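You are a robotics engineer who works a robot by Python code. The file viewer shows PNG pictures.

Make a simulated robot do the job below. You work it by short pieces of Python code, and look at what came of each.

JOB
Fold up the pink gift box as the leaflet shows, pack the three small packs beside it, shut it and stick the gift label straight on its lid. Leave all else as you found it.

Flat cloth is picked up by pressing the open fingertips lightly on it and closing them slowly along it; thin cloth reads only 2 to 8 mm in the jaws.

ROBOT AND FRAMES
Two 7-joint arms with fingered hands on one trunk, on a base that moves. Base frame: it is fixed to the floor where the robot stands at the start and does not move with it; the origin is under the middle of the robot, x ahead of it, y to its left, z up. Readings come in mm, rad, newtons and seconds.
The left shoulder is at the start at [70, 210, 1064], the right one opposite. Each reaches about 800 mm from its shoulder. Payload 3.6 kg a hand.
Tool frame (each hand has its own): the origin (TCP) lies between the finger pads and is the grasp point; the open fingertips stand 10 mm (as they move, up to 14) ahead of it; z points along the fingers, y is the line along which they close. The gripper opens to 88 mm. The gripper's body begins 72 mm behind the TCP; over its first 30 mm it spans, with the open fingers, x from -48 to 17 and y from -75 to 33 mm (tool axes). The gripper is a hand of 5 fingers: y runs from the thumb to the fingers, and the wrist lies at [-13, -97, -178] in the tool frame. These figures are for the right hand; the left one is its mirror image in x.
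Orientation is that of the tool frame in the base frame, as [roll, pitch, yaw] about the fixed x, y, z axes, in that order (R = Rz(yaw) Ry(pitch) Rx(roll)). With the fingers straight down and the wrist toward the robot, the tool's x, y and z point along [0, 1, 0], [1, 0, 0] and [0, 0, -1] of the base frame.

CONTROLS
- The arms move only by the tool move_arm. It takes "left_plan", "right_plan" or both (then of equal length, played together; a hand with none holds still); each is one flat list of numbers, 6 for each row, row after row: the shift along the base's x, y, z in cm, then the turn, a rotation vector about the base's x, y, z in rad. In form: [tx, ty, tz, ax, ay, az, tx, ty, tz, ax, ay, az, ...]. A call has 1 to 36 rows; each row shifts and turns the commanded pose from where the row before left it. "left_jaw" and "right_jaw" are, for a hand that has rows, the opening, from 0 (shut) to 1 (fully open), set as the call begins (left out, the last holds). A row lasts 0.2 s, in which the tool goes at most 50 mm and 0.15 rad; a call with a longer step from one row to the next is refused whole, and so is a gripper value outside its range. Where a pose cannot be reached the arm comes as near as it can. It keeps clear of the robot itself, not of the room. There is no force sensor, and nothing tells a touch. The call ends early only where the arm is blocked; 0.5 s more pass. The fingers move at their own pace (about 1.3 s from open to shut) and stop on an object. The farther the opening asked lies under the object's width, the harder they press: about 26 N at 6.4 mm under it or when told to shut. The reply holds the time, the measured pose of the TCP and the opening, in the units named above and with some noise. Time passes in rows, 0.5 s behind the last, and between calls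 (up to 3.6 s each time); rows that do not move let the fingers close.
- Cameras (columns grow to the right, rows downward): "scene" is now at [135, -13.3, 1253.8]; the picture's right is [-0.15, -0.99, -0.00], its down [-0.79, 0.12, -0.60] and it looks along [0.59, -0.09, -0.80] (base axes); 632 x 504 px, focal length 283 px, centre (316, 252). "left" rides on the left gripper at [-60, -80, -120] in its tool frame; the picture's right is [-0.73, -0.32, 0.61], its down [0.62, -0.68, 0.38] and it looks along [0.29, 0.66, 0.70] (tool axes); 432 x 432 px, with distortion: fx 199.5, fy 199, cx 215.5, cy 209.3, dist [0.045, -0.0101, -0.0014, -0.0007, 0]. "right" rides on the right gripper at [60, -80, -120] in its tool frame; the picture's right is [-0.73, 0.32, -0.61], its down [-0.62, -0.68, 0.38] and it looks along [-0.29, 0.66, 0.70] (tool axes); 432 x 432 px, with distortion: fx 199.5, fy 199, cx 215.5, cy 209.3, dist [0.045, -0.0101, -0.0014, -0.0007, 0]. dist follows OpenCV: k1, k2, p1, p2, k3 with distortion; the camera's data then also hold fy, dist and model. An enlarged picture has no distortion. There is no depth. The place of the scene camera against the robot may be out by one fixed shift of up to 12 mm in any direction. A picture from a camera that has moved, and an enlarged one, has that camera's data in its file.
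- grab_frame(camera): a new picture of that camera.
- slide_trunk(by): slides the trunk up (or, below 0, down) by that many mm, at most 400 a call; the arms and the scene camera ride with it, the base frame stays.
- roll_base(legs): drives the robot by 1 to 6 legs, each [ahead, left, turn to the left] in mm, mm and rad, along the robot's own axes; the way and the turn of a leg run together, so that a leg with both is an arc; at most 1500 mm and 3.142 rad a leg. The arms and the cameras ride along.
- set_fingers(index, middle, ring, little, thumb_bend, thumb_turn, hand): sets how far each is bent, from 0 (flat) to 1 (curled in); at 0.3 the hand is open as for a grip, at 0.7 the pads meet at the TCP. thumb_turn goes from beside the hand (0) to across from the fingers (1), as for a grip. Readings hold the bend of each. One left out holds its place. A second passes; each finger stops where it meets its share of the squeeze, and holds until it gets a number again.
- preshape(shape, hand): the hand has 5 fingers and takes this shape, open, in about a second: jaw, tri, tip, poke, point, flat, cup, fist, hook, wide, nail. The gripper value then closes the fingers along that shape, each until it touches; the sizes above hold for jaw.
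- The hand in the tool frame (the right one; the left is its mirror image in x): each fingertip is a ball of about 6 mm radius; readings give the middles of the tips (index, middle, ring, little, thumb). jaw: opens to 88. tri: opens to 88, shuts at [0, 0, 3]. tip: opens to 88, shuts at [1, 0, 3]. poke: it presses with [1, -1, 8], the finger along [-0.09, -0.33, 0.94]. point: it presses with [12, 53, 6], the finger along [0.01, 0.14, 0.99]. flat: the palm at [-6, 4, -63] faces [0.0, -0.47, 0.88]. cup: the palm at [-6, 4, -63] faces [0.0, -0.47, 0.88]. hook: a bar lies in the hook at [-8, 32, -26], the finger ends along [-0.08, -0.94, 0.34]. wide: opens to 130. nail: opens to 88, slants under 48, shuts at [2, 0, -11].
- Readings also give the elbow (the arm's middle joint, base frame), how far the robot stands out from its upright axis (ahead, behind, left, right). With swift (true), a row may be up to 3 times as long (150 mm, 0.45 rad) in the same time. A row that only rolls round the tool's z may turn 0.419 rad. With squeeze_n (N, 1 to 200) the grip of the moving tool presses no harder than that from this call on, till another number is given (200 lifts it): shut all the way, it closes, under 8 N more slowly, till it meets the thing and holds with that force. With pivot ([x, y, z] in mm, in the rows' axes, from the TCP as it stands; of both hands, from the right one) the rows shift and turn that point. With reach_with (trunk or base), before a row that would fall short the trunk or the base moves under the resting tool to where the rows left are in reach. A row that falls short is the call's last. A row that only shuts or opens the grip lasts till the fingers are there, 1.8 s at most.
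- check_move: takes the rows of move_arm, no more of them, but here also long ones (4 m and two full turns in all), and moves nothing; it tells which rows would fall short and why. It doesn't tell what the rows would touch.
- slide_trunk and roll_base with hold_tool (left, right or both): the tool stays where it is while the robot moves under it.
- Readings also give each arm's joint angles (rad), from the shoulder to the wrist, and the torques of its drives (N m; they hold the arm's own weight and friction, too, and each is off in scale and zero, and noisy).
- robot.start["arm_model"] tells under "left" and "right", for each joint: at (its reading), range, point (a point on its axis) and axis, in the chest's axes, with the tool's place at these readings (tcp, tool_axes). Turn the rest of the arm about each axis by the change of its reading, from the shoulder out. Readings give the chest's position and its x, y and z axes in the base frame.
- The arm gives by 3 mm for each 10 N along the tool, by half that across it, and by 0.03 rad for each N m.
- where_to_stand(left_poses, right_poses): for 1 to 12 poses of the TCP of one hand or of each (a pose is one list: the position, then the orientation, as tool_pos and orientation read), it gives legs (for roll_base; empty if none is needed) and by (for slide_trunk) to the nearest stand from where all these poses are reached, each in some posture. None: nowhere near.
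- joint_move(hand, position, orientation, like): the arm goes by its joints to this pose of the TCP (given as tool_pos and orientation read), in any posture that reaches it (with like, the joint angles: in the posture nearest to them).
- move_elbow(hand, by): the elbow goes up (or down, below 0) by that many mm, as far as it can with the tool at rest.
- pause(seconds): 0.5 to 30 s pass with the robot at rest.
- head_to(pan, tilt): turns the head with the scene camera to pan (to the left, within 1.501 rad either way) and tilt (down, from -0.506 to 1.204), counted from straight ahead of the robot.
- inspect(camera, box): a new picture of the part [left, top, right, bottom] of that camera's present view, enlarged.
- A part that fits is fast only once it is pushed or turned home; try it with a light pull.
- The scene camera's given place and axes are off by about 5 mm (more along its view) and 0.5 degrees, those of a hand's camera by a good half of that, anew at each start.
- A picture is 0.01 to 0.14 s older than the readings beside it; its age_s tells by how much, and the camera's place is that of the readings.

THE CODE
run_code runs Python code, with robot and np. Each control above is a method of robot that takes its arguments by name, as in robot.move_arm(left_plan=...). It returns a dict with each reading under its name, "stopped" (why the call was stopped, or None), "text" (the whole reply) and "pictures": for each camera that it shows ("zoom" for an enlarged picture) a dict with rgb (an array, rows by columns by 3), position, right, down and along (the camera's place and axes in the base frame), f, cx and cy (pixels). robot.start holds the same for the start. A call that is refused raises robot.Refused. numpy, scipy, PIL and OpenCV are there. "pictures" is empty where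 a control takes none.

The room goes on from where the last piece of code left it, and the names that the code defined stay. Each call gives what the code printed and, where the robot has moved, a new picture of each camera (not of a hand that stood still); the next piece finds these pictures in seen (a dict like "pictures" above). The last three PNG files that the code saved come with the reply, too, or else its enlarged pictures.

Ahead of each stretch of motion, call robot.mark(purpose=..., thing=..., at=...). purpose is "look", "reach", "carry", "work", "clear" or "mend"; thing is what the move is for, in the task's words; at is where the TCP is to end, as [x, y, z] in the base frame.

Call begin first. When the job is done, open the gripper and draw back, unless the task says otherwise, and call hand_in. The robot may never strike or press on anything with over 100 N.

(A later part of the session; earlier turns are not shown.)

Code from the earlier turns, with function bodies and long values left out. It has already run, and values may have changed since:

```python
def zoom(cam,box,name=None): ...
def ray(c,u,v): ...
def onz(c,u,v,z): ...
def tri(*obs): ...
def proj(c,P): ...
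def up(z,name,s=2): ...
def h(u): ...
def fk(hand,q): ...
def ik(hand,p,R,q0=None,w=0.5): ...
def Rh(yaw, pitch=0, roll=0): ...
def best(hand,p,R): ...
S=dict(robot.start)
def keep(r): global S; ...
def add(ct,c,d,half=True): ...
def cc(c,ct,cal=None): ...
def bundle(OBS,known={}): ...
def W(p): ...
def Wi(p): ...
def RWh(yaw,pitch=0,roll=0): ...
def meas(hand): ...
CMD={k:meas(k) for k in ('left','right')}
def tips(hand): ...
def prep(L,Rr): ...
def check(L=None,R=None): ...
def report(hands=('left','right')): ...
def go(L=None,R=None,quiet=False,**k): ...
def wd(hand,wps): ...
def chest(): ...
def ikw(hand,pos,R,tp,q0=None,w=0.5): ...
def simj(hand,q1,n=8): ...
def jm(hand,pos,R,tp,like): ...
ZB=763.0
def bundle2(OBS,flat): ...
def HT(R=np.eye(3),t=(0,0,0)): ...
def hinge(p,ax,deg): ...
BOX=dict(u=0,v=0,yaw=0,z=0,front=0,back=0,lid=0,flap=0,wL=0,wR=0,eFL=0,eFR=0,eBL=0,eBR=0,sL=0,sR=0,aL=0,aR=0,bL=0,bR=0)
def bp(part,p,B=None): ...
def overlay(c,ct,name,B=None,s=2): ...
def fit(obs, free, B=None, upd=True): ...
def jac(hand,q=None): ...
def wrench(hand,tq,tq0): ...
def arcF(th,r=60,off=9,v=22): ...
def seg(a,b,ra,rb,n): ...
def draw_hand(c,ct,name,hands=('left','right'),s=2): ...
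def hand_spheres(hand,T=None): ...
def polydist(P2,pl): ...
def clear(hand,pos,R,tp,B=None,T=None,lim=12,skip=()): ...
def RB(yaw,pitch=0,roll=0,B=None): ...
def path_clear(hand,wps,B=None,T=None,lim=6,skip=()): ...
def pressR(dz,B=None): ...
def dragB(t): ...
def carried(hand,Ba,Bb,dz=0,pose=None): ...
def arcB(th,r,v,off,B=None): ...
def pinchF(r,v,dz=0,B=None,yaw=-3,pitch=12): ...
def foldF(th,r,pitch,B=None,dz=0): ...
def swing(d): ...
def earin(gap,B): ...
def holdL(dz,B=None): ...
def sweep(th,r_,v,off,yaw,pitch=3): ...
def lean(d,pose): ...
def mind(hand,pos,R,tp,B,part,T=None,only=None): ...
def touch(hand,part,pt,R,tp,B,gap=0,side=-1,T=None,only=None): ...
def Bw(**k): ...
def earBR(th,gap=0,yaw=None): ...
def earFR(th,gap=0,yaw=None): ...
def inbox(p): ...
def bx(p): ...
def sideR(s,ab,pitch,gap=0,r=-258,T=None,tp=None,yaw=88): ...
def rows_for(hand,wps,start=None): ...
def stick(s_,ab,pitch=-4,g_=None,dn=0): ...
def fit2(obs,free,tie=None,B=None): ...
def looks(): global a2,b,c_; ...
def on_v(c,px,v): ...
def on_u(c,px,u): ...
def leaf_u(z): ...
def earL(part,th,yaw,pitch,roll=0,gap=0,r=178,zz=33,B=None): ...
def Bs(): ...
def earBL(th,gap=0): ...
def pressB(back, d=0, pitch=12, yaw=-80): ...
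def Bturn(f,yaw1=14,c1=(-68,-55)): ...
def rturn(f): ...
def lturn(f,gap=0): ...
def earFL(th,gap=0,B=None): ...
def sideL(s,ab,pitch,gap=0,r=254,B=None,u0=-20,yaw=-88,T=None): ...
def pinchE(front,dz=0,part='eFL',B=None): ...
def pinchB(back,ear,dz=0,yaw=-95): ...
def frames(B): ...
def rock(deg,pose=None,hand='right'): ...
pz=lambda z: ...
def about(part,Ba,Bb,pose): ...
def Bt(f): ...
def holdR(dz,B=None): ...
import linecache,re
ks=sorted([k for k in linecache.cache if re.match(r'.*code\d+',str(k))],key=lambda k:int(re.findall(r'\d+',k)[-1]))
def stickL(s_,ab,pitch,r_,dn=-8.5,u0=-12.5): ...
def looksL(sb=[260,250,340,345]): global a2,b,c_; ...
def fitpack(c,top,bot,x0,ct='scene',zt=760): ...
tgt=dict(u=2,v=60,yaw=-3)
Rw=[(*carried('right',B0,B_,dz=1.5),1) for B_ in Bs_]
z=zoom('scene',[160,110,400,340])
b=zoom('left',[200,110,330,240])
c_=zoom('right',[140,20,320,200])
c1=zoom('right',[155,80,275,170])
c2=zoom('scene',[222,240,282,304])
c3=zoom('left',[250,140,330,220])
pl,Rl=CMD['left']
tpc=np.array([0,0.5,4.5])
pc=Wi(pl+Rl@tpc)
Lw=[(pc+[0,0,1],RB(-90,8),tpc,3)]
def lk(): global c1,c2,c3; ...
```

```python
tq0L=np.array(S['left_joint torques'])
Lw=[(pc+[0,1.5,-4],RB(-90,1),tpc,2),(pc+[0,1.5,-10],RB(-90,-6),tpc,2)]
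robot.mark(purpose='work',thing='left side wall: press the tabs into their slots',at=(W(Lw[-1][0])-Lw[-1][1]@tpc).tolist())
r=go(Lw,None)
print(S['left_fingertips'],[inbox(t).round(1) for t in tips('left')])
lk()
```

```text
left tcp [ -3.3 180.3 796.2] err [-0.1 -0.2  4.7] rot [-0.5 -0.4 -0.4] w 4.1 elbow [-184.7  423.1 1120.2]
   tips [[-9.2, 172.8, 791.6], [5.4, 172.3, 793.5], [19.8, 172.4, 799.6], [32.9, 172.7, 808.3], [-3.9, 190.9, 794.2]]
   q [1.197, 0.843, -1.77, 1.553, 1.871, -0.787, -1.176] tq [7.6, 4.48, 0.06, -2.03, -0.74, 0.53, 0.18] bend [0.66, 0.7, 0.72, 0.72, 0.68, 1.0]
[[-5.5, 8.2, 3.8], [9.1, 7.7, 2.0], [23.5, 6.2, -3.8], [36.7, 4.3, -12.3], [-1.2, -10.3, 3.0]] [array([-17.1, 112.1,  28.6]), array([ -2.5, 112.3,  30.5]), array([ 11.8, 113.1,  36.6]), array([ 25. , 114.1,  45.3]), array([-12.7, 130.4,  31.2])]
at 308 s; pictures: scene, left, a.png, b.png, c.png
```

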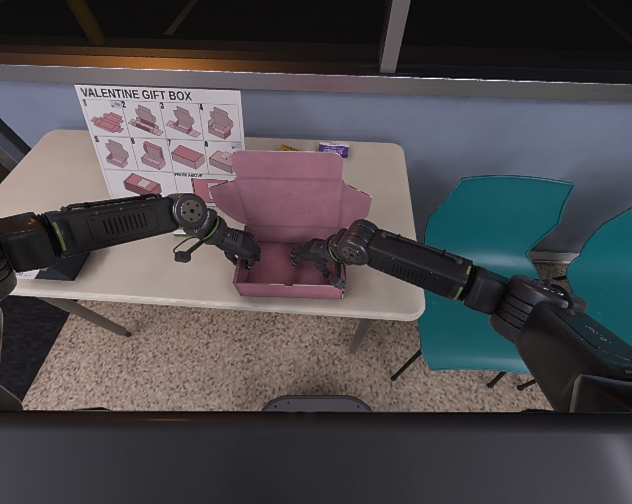

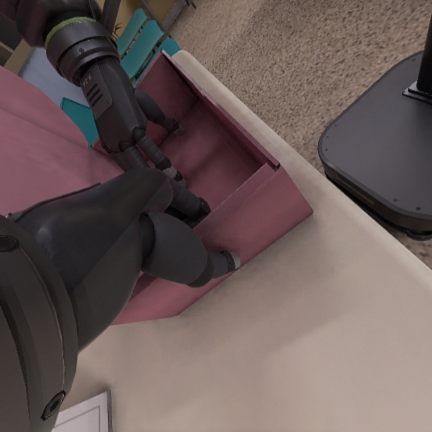

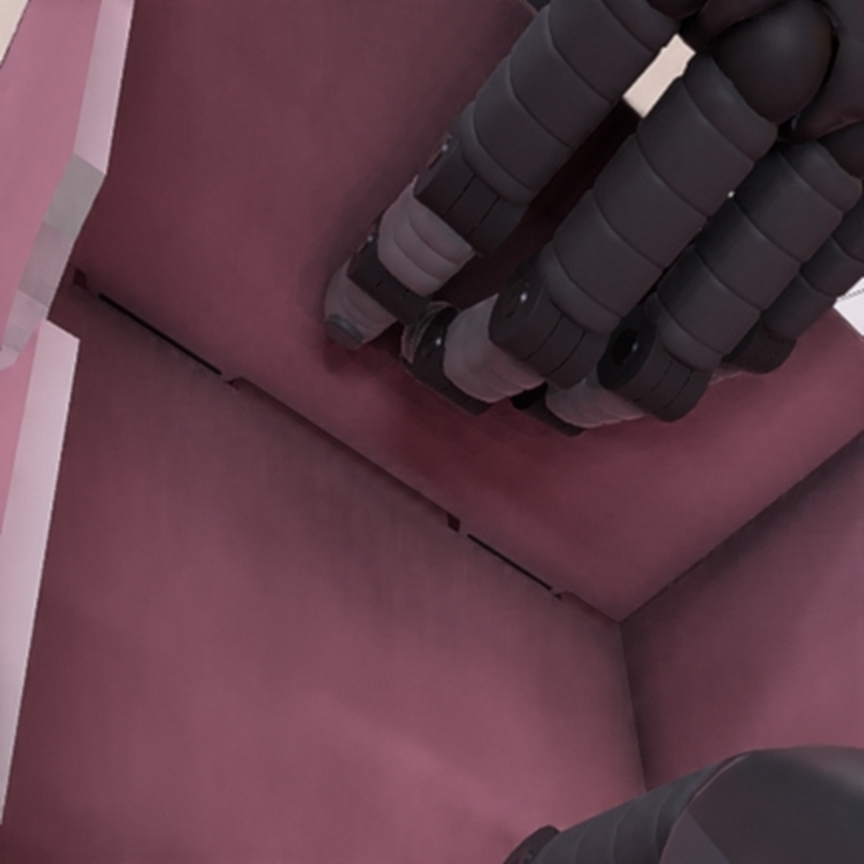

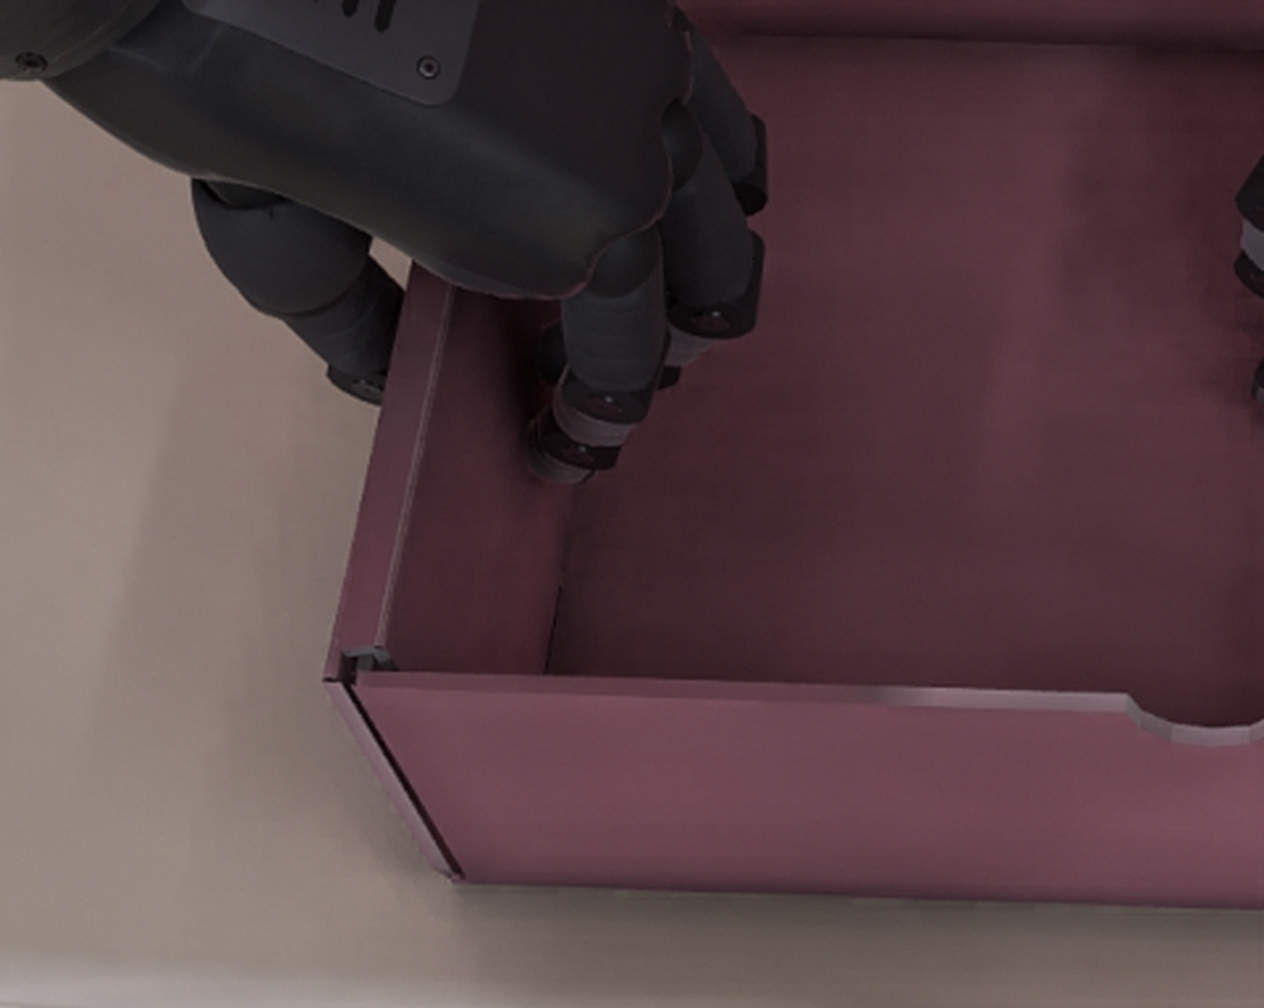

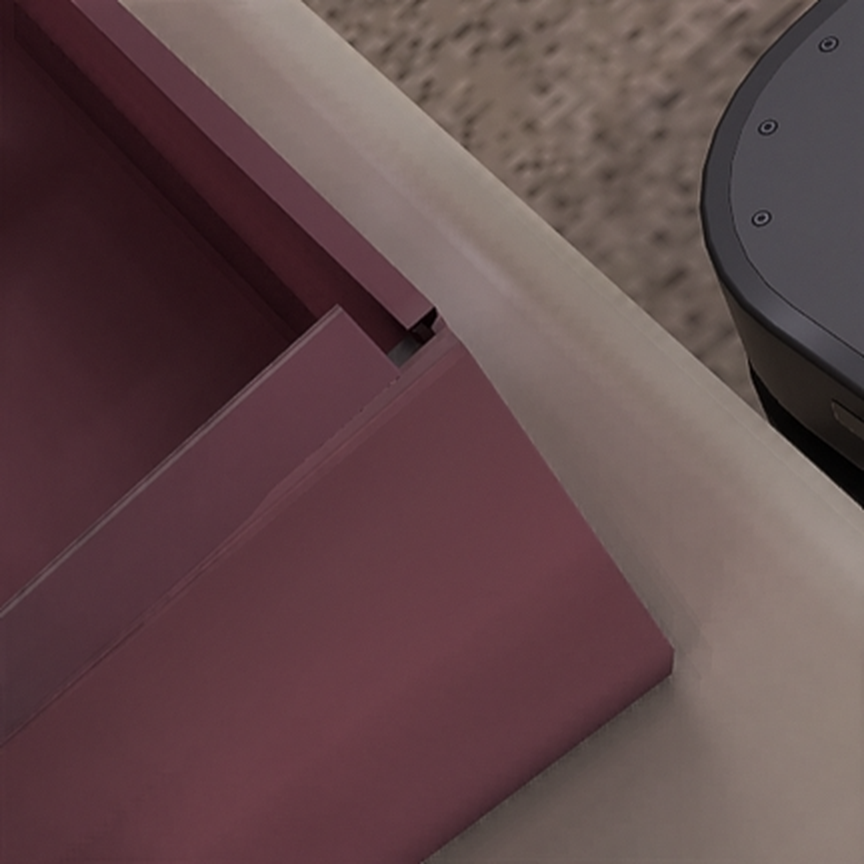

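```python
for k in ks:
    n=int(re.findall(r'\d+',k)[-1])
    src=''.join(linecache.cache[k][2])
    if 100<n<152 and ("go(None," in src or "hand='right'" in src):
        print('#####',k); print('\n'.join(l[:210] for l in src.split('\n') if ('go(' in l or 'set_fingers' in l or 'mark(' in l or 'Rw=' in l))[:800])
up(zoom('left',[130,50,250,170]),'a.png')
```

```text
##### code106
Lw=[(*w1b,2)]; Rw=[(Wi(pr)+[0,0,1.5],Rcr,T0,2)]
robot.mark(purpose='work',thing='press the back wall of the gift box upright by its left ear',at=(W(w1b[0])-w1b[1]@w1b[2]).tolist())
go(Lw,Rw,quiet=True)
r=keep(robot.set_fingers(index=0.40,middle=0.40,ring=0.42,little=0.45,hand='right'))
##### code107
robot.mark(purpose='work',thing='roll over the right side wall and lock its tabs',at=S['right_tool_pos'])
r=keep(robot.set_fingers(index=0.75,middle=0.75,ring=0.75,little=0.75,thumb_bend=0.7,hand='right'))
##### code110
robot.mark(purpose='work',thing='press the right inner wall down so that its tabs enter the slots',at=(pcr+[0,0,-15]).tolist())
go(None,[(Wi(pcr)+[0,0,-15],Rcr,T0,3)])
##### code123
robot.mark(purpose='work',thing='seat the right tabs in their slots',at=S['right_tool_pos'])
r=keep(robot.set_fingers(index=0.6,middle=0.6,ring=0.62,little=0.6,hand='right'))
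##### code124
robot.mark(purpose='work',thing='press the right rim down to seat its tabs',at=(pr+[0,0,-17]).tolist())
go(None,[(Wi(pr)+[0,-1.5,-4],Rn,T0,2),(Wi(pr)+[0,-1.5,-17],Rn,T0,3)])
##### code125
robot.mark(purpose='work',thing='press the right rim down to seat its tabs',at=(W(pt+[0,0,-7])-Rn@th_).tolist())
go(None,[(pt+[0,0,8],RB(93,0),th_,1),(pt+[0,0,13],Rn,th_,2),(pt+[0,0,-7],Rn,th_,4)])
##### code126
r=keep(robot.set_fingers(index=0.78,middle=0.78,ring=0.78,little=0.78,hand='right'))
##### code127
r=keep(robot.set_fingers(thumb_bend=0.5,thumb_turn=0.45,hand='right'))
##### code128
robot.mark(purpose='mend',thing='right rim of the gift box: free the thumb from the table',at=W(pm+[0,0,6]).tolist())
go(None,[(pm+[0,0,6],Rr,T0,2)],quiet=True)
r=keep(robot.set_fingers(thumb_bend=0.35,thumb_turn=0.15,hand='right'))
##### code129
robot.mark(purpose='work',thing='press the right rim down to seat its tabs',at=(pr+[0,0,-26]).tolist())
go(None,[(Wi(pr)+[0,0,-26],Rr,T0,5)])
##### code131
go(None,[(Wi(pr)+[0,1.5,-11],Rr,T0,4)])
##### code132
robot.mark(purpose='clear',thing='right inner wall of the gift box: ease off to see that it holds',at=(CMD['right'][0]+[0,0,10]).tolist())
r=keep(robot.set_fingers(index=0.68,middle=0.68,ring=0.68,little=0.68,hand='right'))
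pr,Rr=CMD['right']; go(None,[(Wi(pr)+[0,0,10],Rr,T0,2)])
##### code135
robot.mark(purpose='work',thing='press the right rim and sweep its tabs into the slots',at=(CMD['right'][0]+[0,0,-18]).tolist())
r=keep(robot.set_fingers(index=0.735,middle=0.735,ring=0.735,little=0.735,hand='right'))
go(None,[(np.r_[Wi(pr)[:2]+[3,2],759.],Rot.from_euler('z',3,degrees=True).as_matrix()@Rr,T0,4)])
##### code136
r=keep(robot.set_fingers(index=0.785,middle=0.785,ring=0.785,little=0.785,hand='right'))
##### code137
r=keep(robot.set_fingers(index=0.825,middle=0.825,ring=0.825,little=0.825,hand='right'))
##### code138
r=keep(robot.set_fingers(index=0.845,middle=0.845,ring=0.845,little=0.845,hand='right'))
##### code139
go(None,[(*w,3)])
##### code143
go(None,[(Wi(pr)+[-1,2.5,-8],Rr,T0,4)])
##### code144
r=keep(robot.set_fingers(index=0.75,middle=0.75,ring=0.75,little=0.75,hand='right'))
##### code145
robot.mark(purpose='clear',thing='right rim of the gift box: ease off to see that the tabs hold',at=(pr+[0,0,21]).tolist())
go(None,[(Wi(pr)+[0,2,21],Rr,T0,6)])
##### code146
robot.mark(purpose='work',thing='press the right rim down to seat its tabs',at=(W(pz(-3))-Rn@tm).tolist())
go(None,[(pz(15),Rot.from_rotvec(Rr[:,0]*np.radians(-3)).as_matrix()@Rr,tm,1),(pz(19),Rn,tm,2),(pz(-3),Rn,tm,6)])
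at 308 s; pictures: a.png
```

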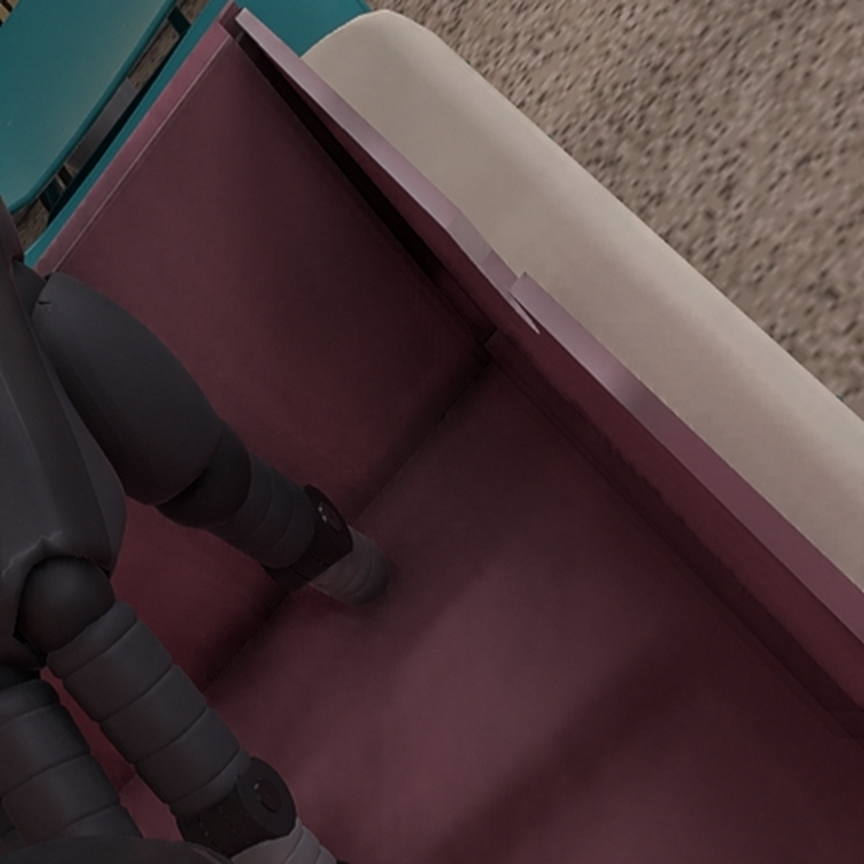

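```python
cs=cc(c2,'scene')
def onzb(c,px,zb): return inbox(Wi(onz(c,h(px[0]),h(px[1]),ZB+zb))).round(1)
print('foot',onzb(cs,(547,670),0),onzb(cs,(560,590),0))
print('outer wall bottom outside/inside',onzb(cs,(452,880),-1),onzb(cs,(462,876),0))
print('rim outer top',onzb(cs,(325,680),72.5),'inner top',onzb(cs,(385,645),77),'front wall end top',onzb(cs,(357,672),71))
cr=cc(c1,'right')
print('tab lines',[onzb(cr,p,0) for p in ((100,294),(221,374),(468,536),(552,589))], 'back corner', onzb(cr,(622,624),2.5))
up(zoom('right',[215,115,265,165]),'a.png'); up(zoom('right',[160,85,210,135]),'b.png')
```

```text
foot [-41.6 113.3   0. ] [-27.4 113.9   0. ]
outer wall bottom outside/inside [-77.5 121.7  -1. ] [-77.1 120.    0. ]
rim outer top [-78.3 122.6  72.5] inner top [-74.6 113.8  77. ] front wall end top [-76.2 118.9  71. ]
tab lines [array([-50. , 118.2,   0. ]), array([-25.6, 118.3,   0. ]), array([ 34.7, 119.2,   0. ]), array([ 59.4, 120.3,   0. ])] back corner [ 79.1 120.2   2.5]
at 308 s; pictures: a.png, b.png
```

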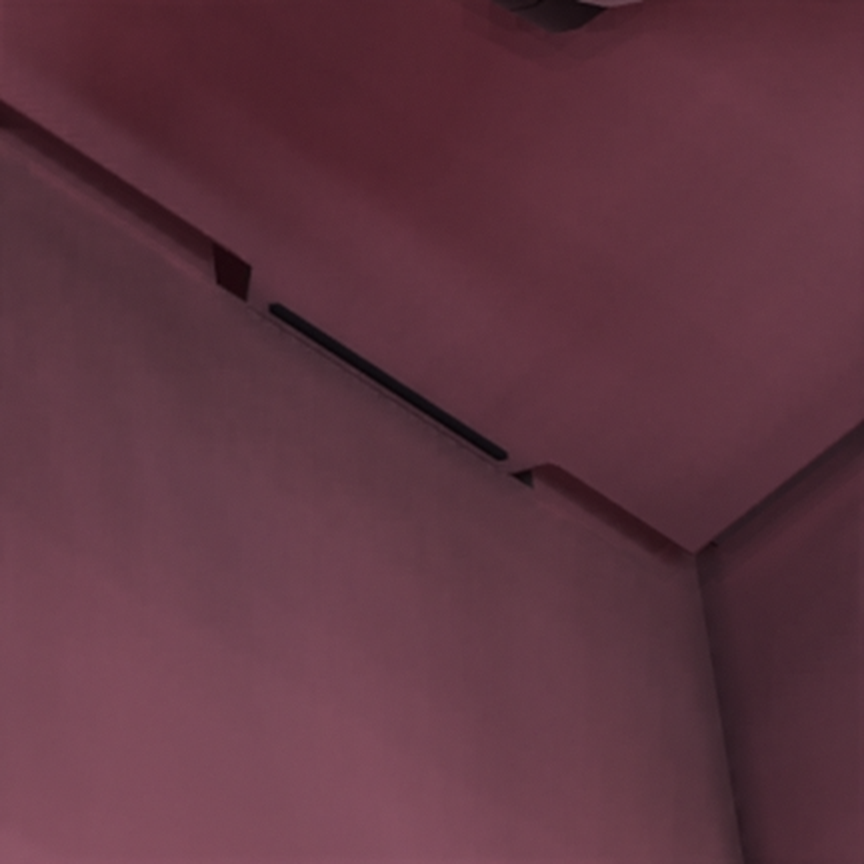

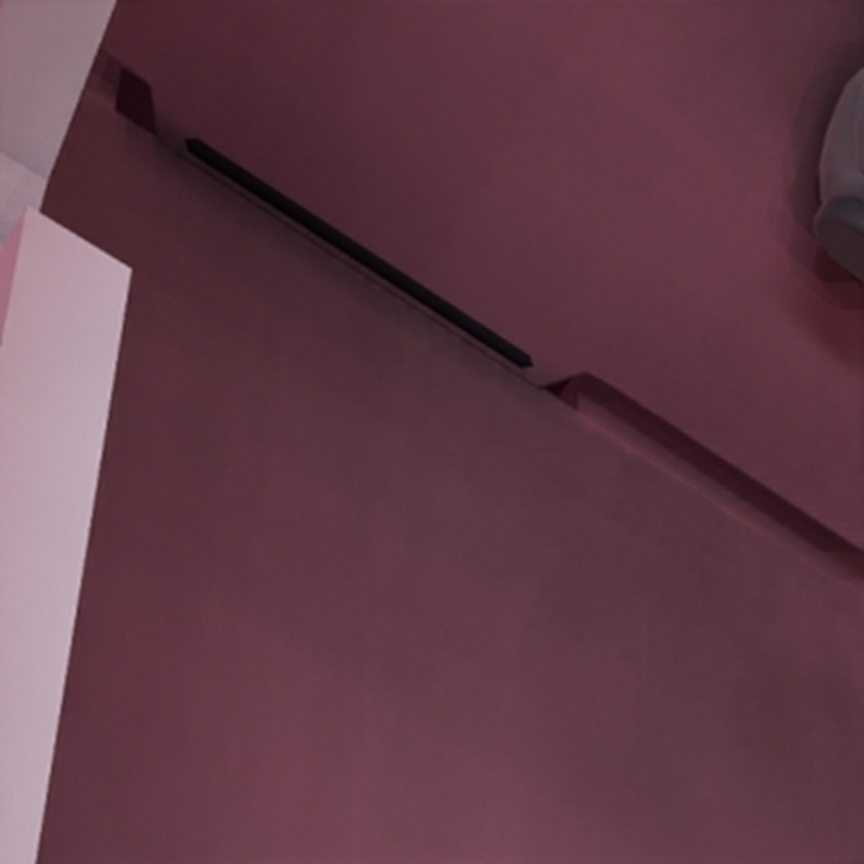

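```python
robot.mark(purpose='work',thing='press the left rim down to seat its tabs',at=W(bx((-11,117,8))).tolist())
r=keep(robot.set_fingers(index=0.69,middle=0.71,ring=0.72,little=0.72,thumb_bend=0.35,thumb_turn=0.15,hand='left')); report(('left',))
print(S['left_fingertips'],[inbox(t).round(1) for t in tips('left')])
lk()
```

```text
left tcp [ -2.5 182.5 789.3] err [ 0.6  1.9 -2.2] rot [-0.2 -0.1  0.1] w 54.8 elbow [-184.4  422.4 1118.4]
   tips [[-7.8, 175.9, 786.3], [7.7, 174.9, 786.3], [22.1, 176.5, 791.6], [31.7, 175.4, 801.4], [-50.4, 228.9, 803.1]]
   q [1.19, 0.838, -1.775, 1.545, 1.868, -0.778, -1.169] tq [11.24, 4.91, 3.11, -0.03, 0.07, 0.04, 0.02] bend [0.7, 0.69, 0.71, 0.72, 0.35, 0.61]
[[-4.9, 7.1, 2.3], [10.6, 7.3, 2.3], [24.9, 4.5, -2.7], [34.6, 4.1, -12.5], [-50.1, -45.2, -9.4]] [array([-15.8, 115.2,  23.3]), array([ -0.3, 115. ,  23.3]), array([ 14. , 117.4,  28.6]), array([ 23.6, 116.8,  38.4]), array([-61.2, 166. ,  40.1])]
at 310 s; pictures: scene, left, a.png, b.png, c.png
```

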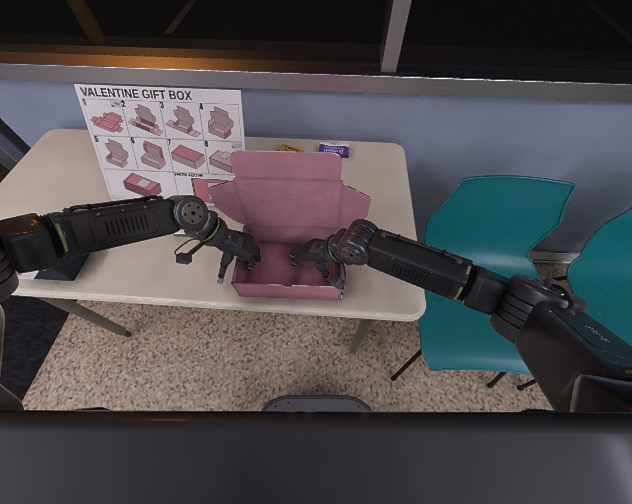

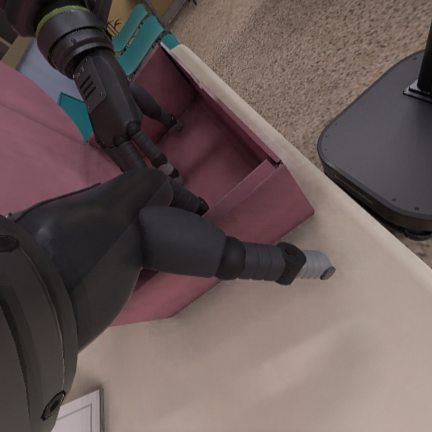

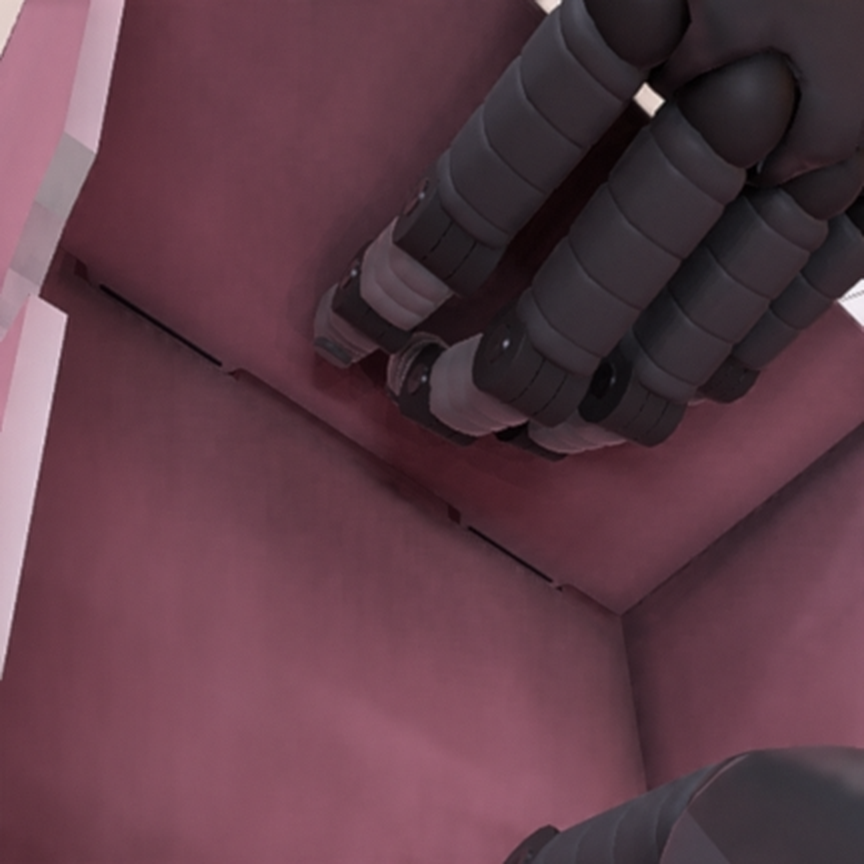

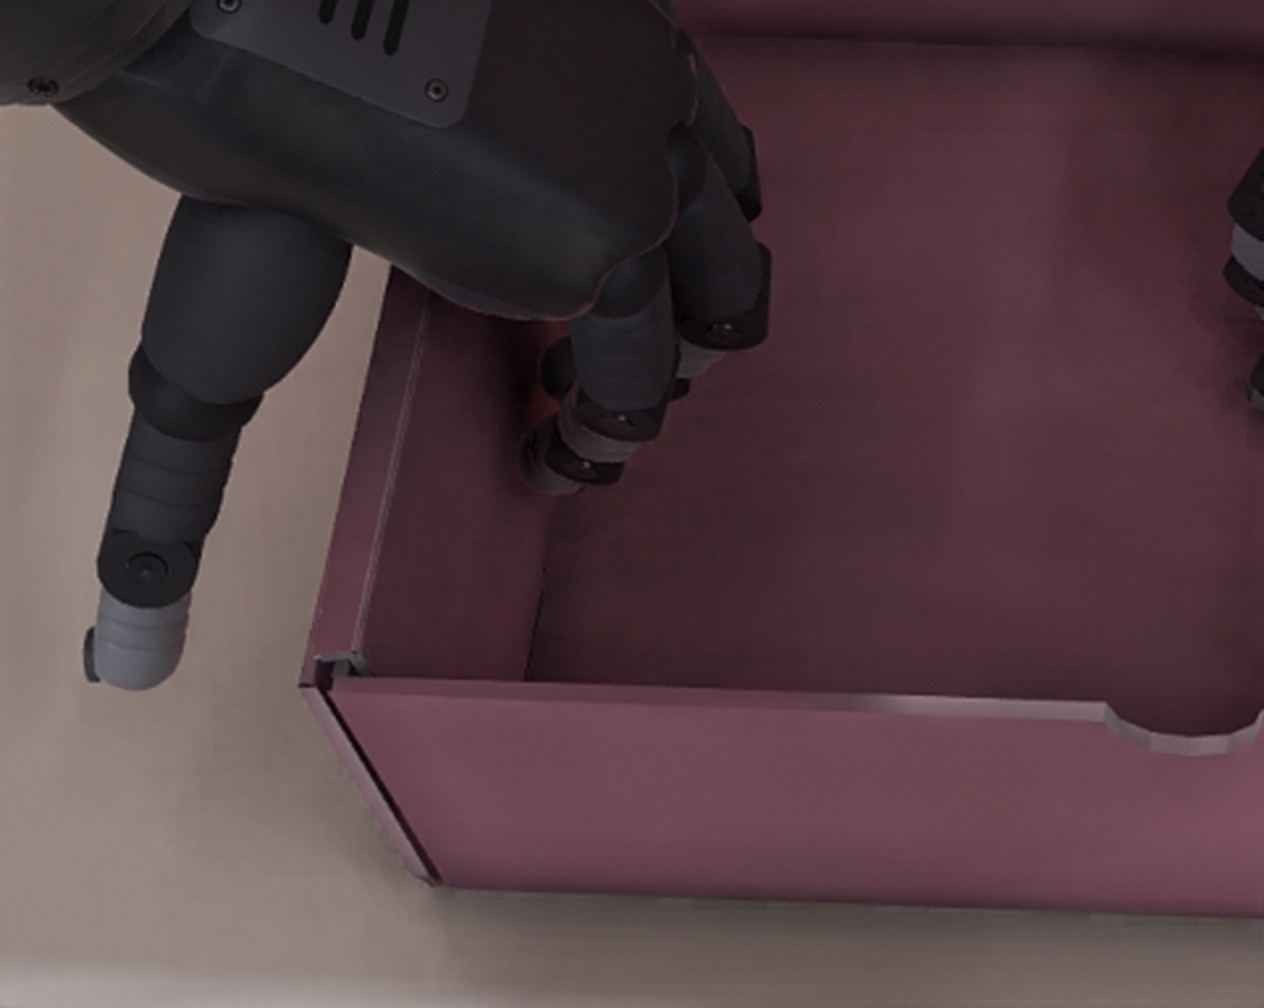

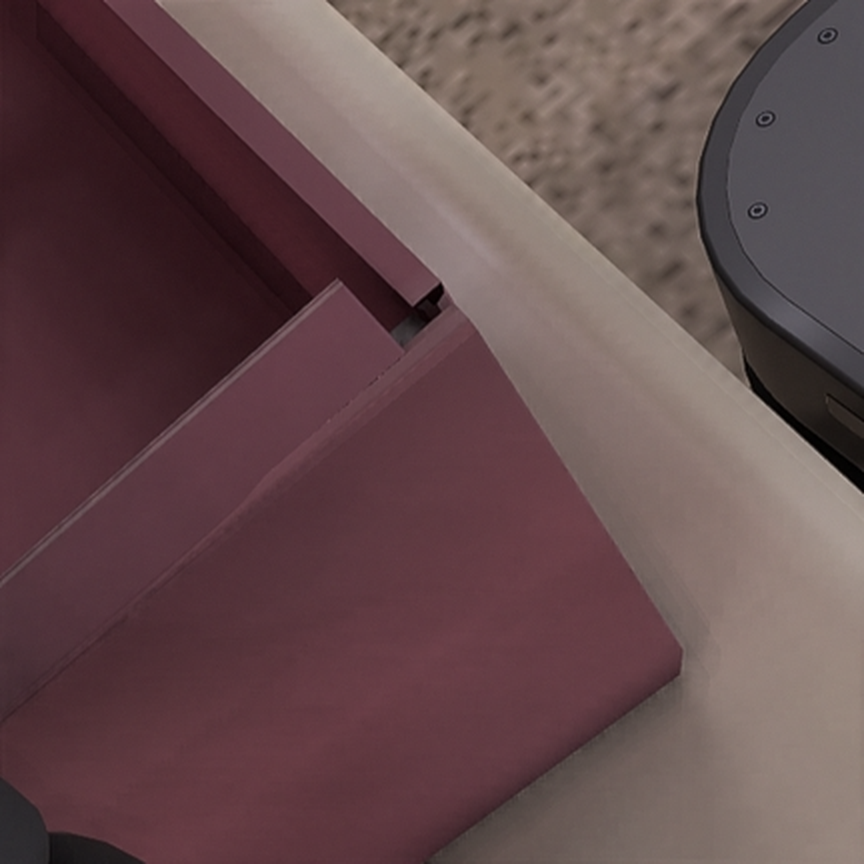

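```python
r=keep(robot.check_move(left_plan=[0,0,0,0,0,0])) if False else None
rr=robot.grab_frame(camera='left'); print({k:v for k,v in rr.items() if k in('left_bend','left_fingertips')})
if rr.get('left_bend',[0]*6)[5]>0.3 or 'left_bend' not in rr:
    r=keep(robot.set_fingers(thumb_bend=0.35,thumb_turn=0.15,hand='left')); print(S['left_bend'],S['left_fingertips'])
T_=np.array(S['left_fingertips']); tm=(T_[0]+T_[1])/2
pl,Rl=CMD['left']; pt=inbox(Wi(pl+Rl@tm)); print(pt)
def pzL(z,dv=0): return bx((pt[0],pt[1]+dv,z))
Lw=[(pzL(20,0.5),RB(-91,6),tm,2),(pzL(16,0.5),RB(-92,18),tm,2),(pzL(1,0.5),RB(-92,18),tm,4)]
print(clear('left',pzL(8),RB(-92,18),tm,lim=10)); check(Lw,None)
```

```text
{}
[0.69, 0.7, 0.72, 0.72, 0.35, 0.15] [[-4.9, 7.1, 2.3], [6.3, 5.2, 2.7], [21.4, 3.8, -2.9], [34.6, 4.1, -12.5], [-86.2, -28.5, -48.7]]
[-10.8 114.2  25.4]
{'base:f1': 1.2, 'base:f2': 6.1, 'base:f0': 2.2, 'eFL:f1': 2.1, 'eFL:f0': 2.9, 'eFL:palm': 5.9, 'eBL:f1': 7.2, 'eBL:f2': -3.2, 'eBL:palm': 1.8, 'eBL:f3': -6.2, 'sL:f1': 2.7, 'sL:f2': -1.0, 'sL:f0': -1.0, 'sL:palm': -9.1, 'sL:f3': -5.7, 'aL:f1': -4.4, 'aL:f2': -7.9, 'aL:f0': -7.9, 'aL:palm': -8.8, 'aL:f3': -6.5, 'bL:f1': -6.2, 'bL:f2': -6.3, 'bL:f0': -7.3, 'bL:palm': -1.4, 'bL:f3': -7.5, 'table:f1': 3.7, 'table:f2': 8.6, 'table:f0': 4.7}
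8 rows: every row is in reach
left fingertips at the last pose, as now bent (base frame): [[545.0, -268.0, 762.0], [557.0, -265.0, 762.0], [571.0, -260.0, 767.0], [583.0, -257.0, 776.0], [459.0, -229.0, 801.0]]
at 311 s; pictures: scene, left
```

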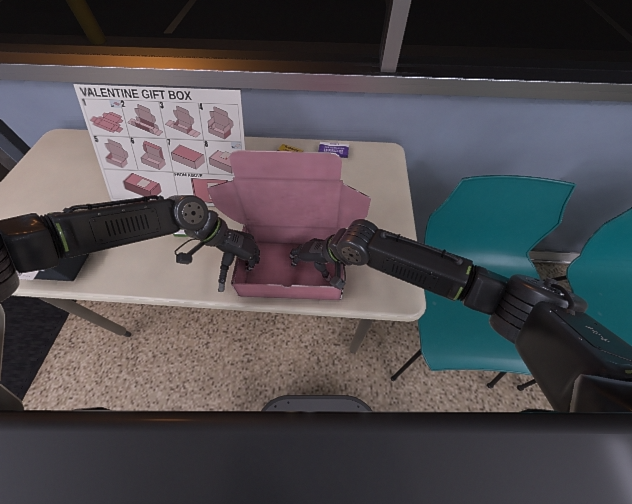

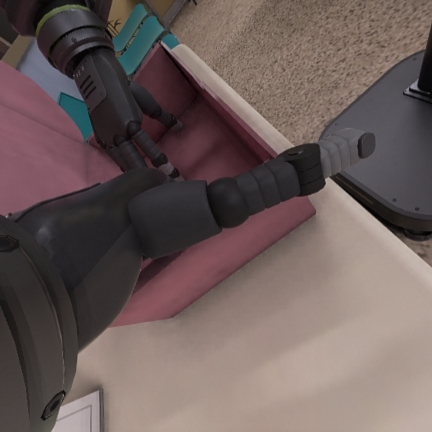

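```python
Lw=[(pzL(23,0.5),RB(-91,6),tm,2),(pzL(21,0.5),RB(-92,18),tm,2),(pzL(6,0.5),RB(-92,18),tm,4)]
r=go(Lw,None)
print(S['left_fingertips'],[inbox(t).round(1) for t in tips('left')])
lk()
```

```text
left tcp [ -1.7 180.4 774.1] err [ 1.1 -1.4  4.6] rot [ 0.4 -0.9 -0.2] w 86.7 elbow [-209.6  413.9 1063.1]
   tips [[-7.3, 173.4, 774.0], [6.8, 173.6, 774.0], [20.9, 175.2, 780.1], [31.5, 177.0, 788.8], [-83.4, 228.2, 811.0]]
   q [0.878, 0.81, -1.443, 1.229, 2.36, -0.981, -1.834] tq [6.04, 12.66, -1.63, -4.91, -1.68, 1.0, 0.46] bend [0.69, 0.71, 0.72, 0.72, 0.36, 0.14]
[[-4.9, 7.1, 2.3], [9.1, 5.6, 2.0], [23.1, 4.6, -4.5], [33.6, 4.6, -13.4], [-85.1, -26.8, -48.5]] [array([-15.2, 112.7,  11. ]), array([ -1.2, 113.7,  11. ]), array([ 12.8, 116.1,  17.1]), array([ 23.3, 118.3,  25.8]), array([-94.1, 163.5,  48. ])]
at 313 s; pictures: scene, left, a.png, b.png, c.png
```

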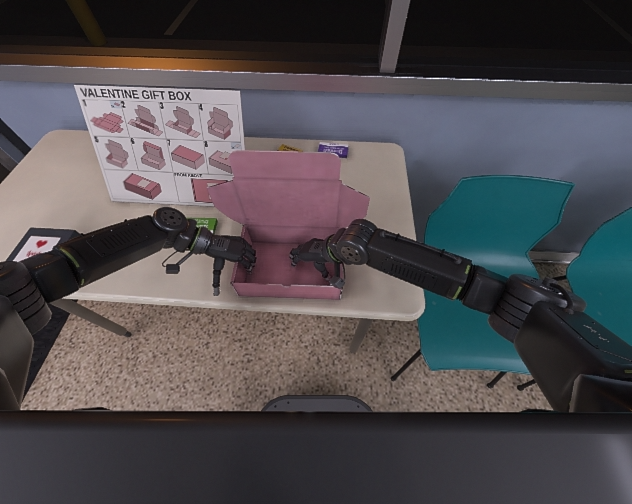

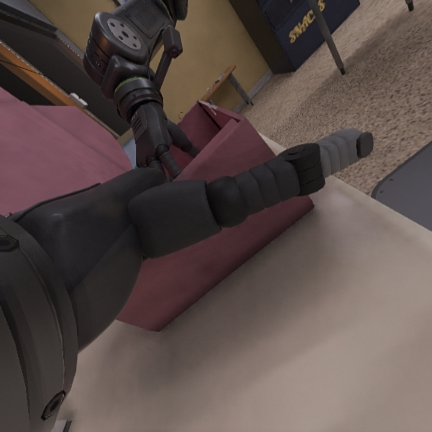

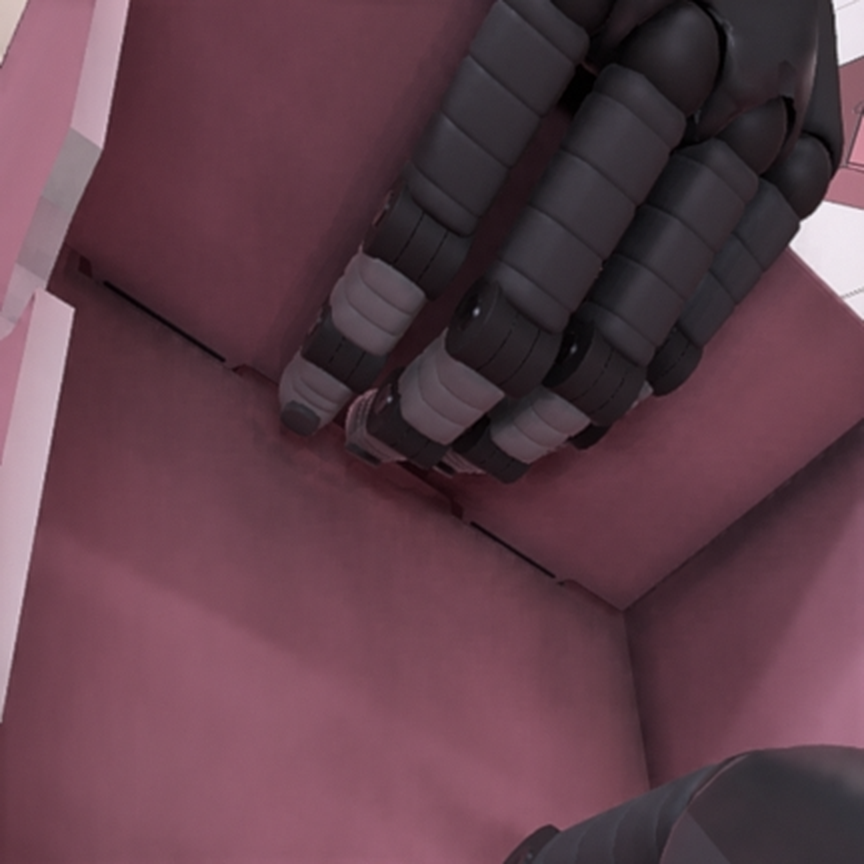

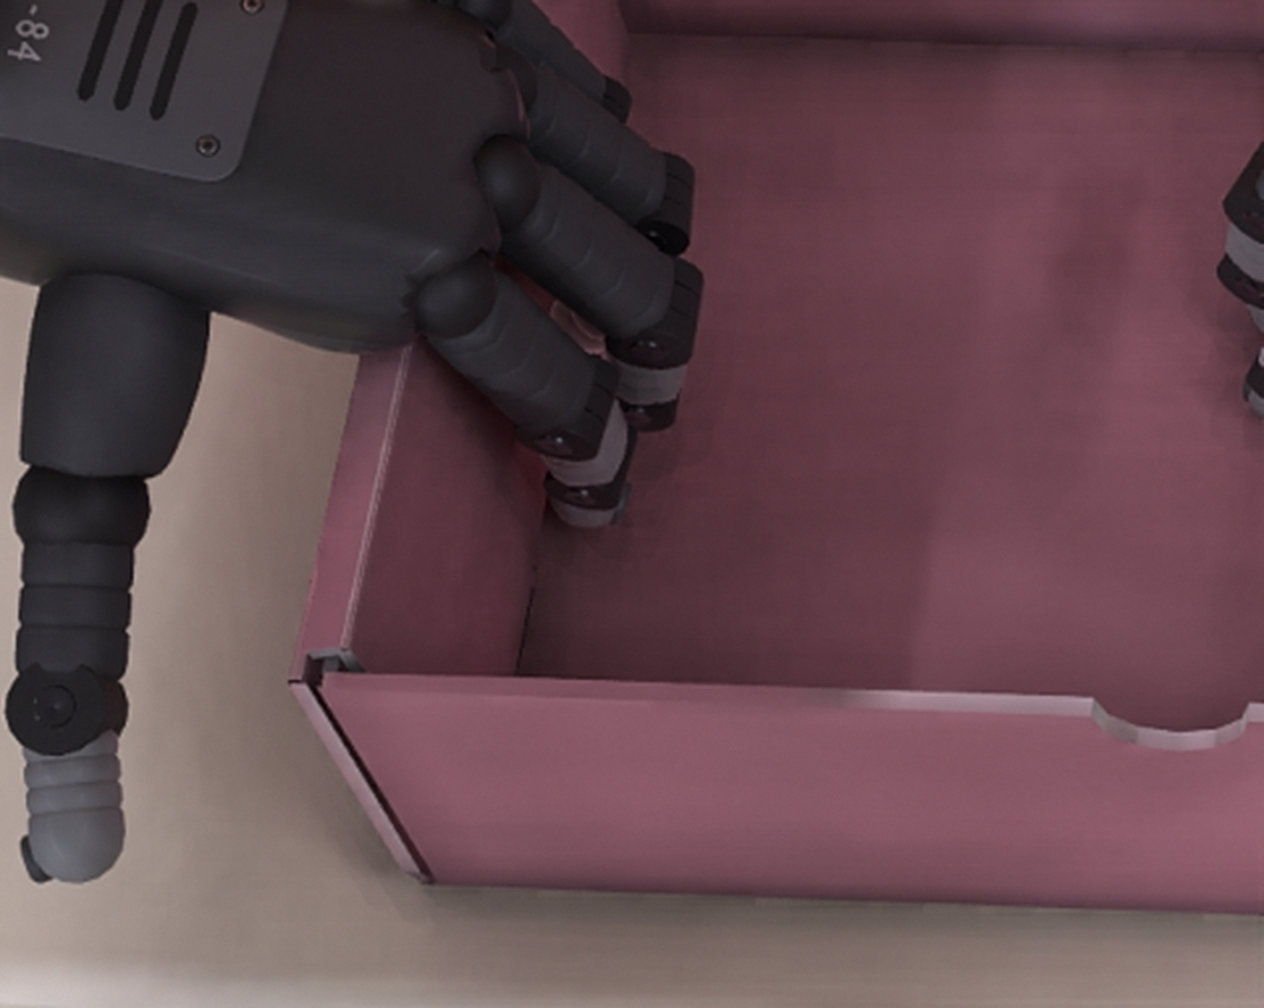

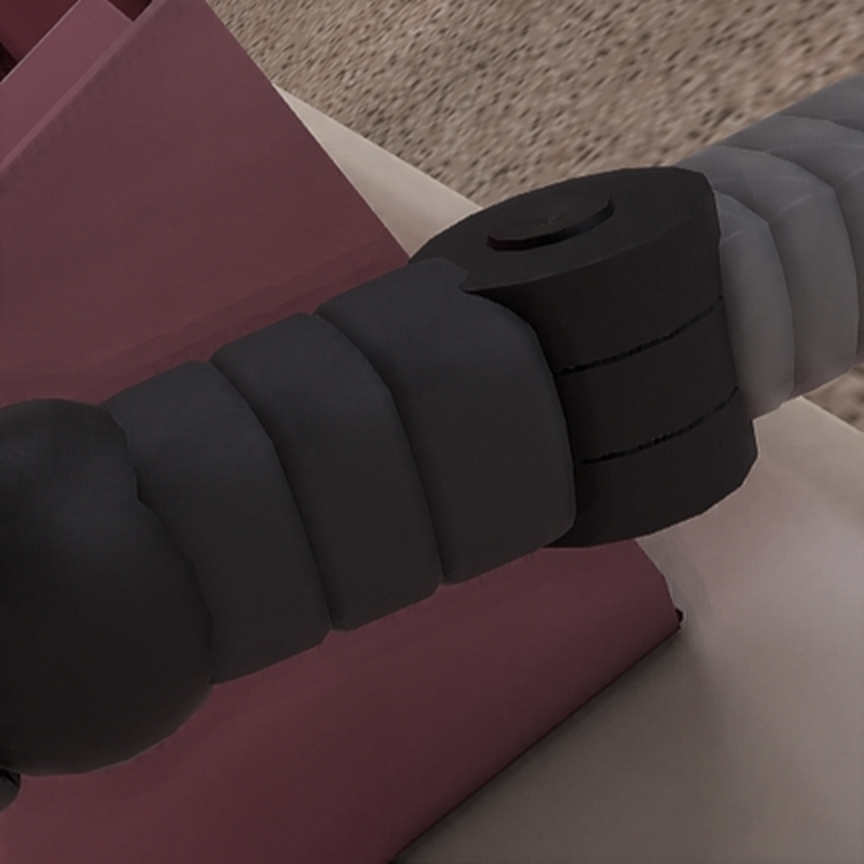

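```python
r=keep(robot.set_fingers(index=0.75,middle=0.755,ring=0.75,little=0.73,hand='left'))
print(S['left_fingertips'],[inbox(t).round(1) for t in tips('left')])
up(zoom('right',[155,60,295,170]),'d.png')
r=go([(pzL(0,1),RB(-92,18),tm,3)],None)
print(S['left_fingertips'],[inbox(t).round(1) for t in tips('left')])
c1=zoom('right',[155,60,295,170]); up(c1,'a.png')
c2=zoom('scene',[222,240,282,304]); up(c2,'b.png')
```

```text
[[-3.5, -3.2, -2.1], [8.9, -2.9, -4.9], [21.6, -3.0, -6.3], [33.8, 0.1, -15.2], [-85.1, -26.8, -48.5]] [array([-15. , 121.6,  11.2]), array([ -2.6, 121.8,  14.1]), array([ 10.1, 121.9,  15.4]), array([ 22.3, 121.5,  24.9]), array([-95.5, 161.7,  47. ])]
left tcp [ -2.1 180.6 772.5] err [ 0.7 -1.6  9. ] rot [-0.5 -0.4 -0. ] w 81.9 elbow [-212.3  411.8 1059.4]
   tips [[-7.2, 182.6, 774.4], [6.1, 182.6, 776.0], [21.3, 181.9, 777.2], [36.9, 179.5, 785.7], [-83.6, 228.7, 809.4]]
   q [0.867, 0.801, -1.433, 1.206, 2.375, -0.997, -1.848] tq [3.45, 12.85, -3.88, -6.33, -3.04, 1.42, 0.03] bend [0.74, 0.74, 0.74, 0.73, 0.36, 0.14]
[[-5.2, -0.8, -2.3], [8.0, -1.4, -4.1], [23.2, -1.7, -5.3], [39.0, 1.9, -13.0], [-85.1, -26.8, -48.5]] [array([-15.6, 121.9,  11.4]), array([ -2.3, 122.6,  13. ]), array([ 12.9, 122.7,  14.2]), array([ 28.6, 121.2,  22.7]), array([-94.3, 164. ,  46.4])]
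at 316 s; pictures: scene, left, d.png, a.png, b.png
```

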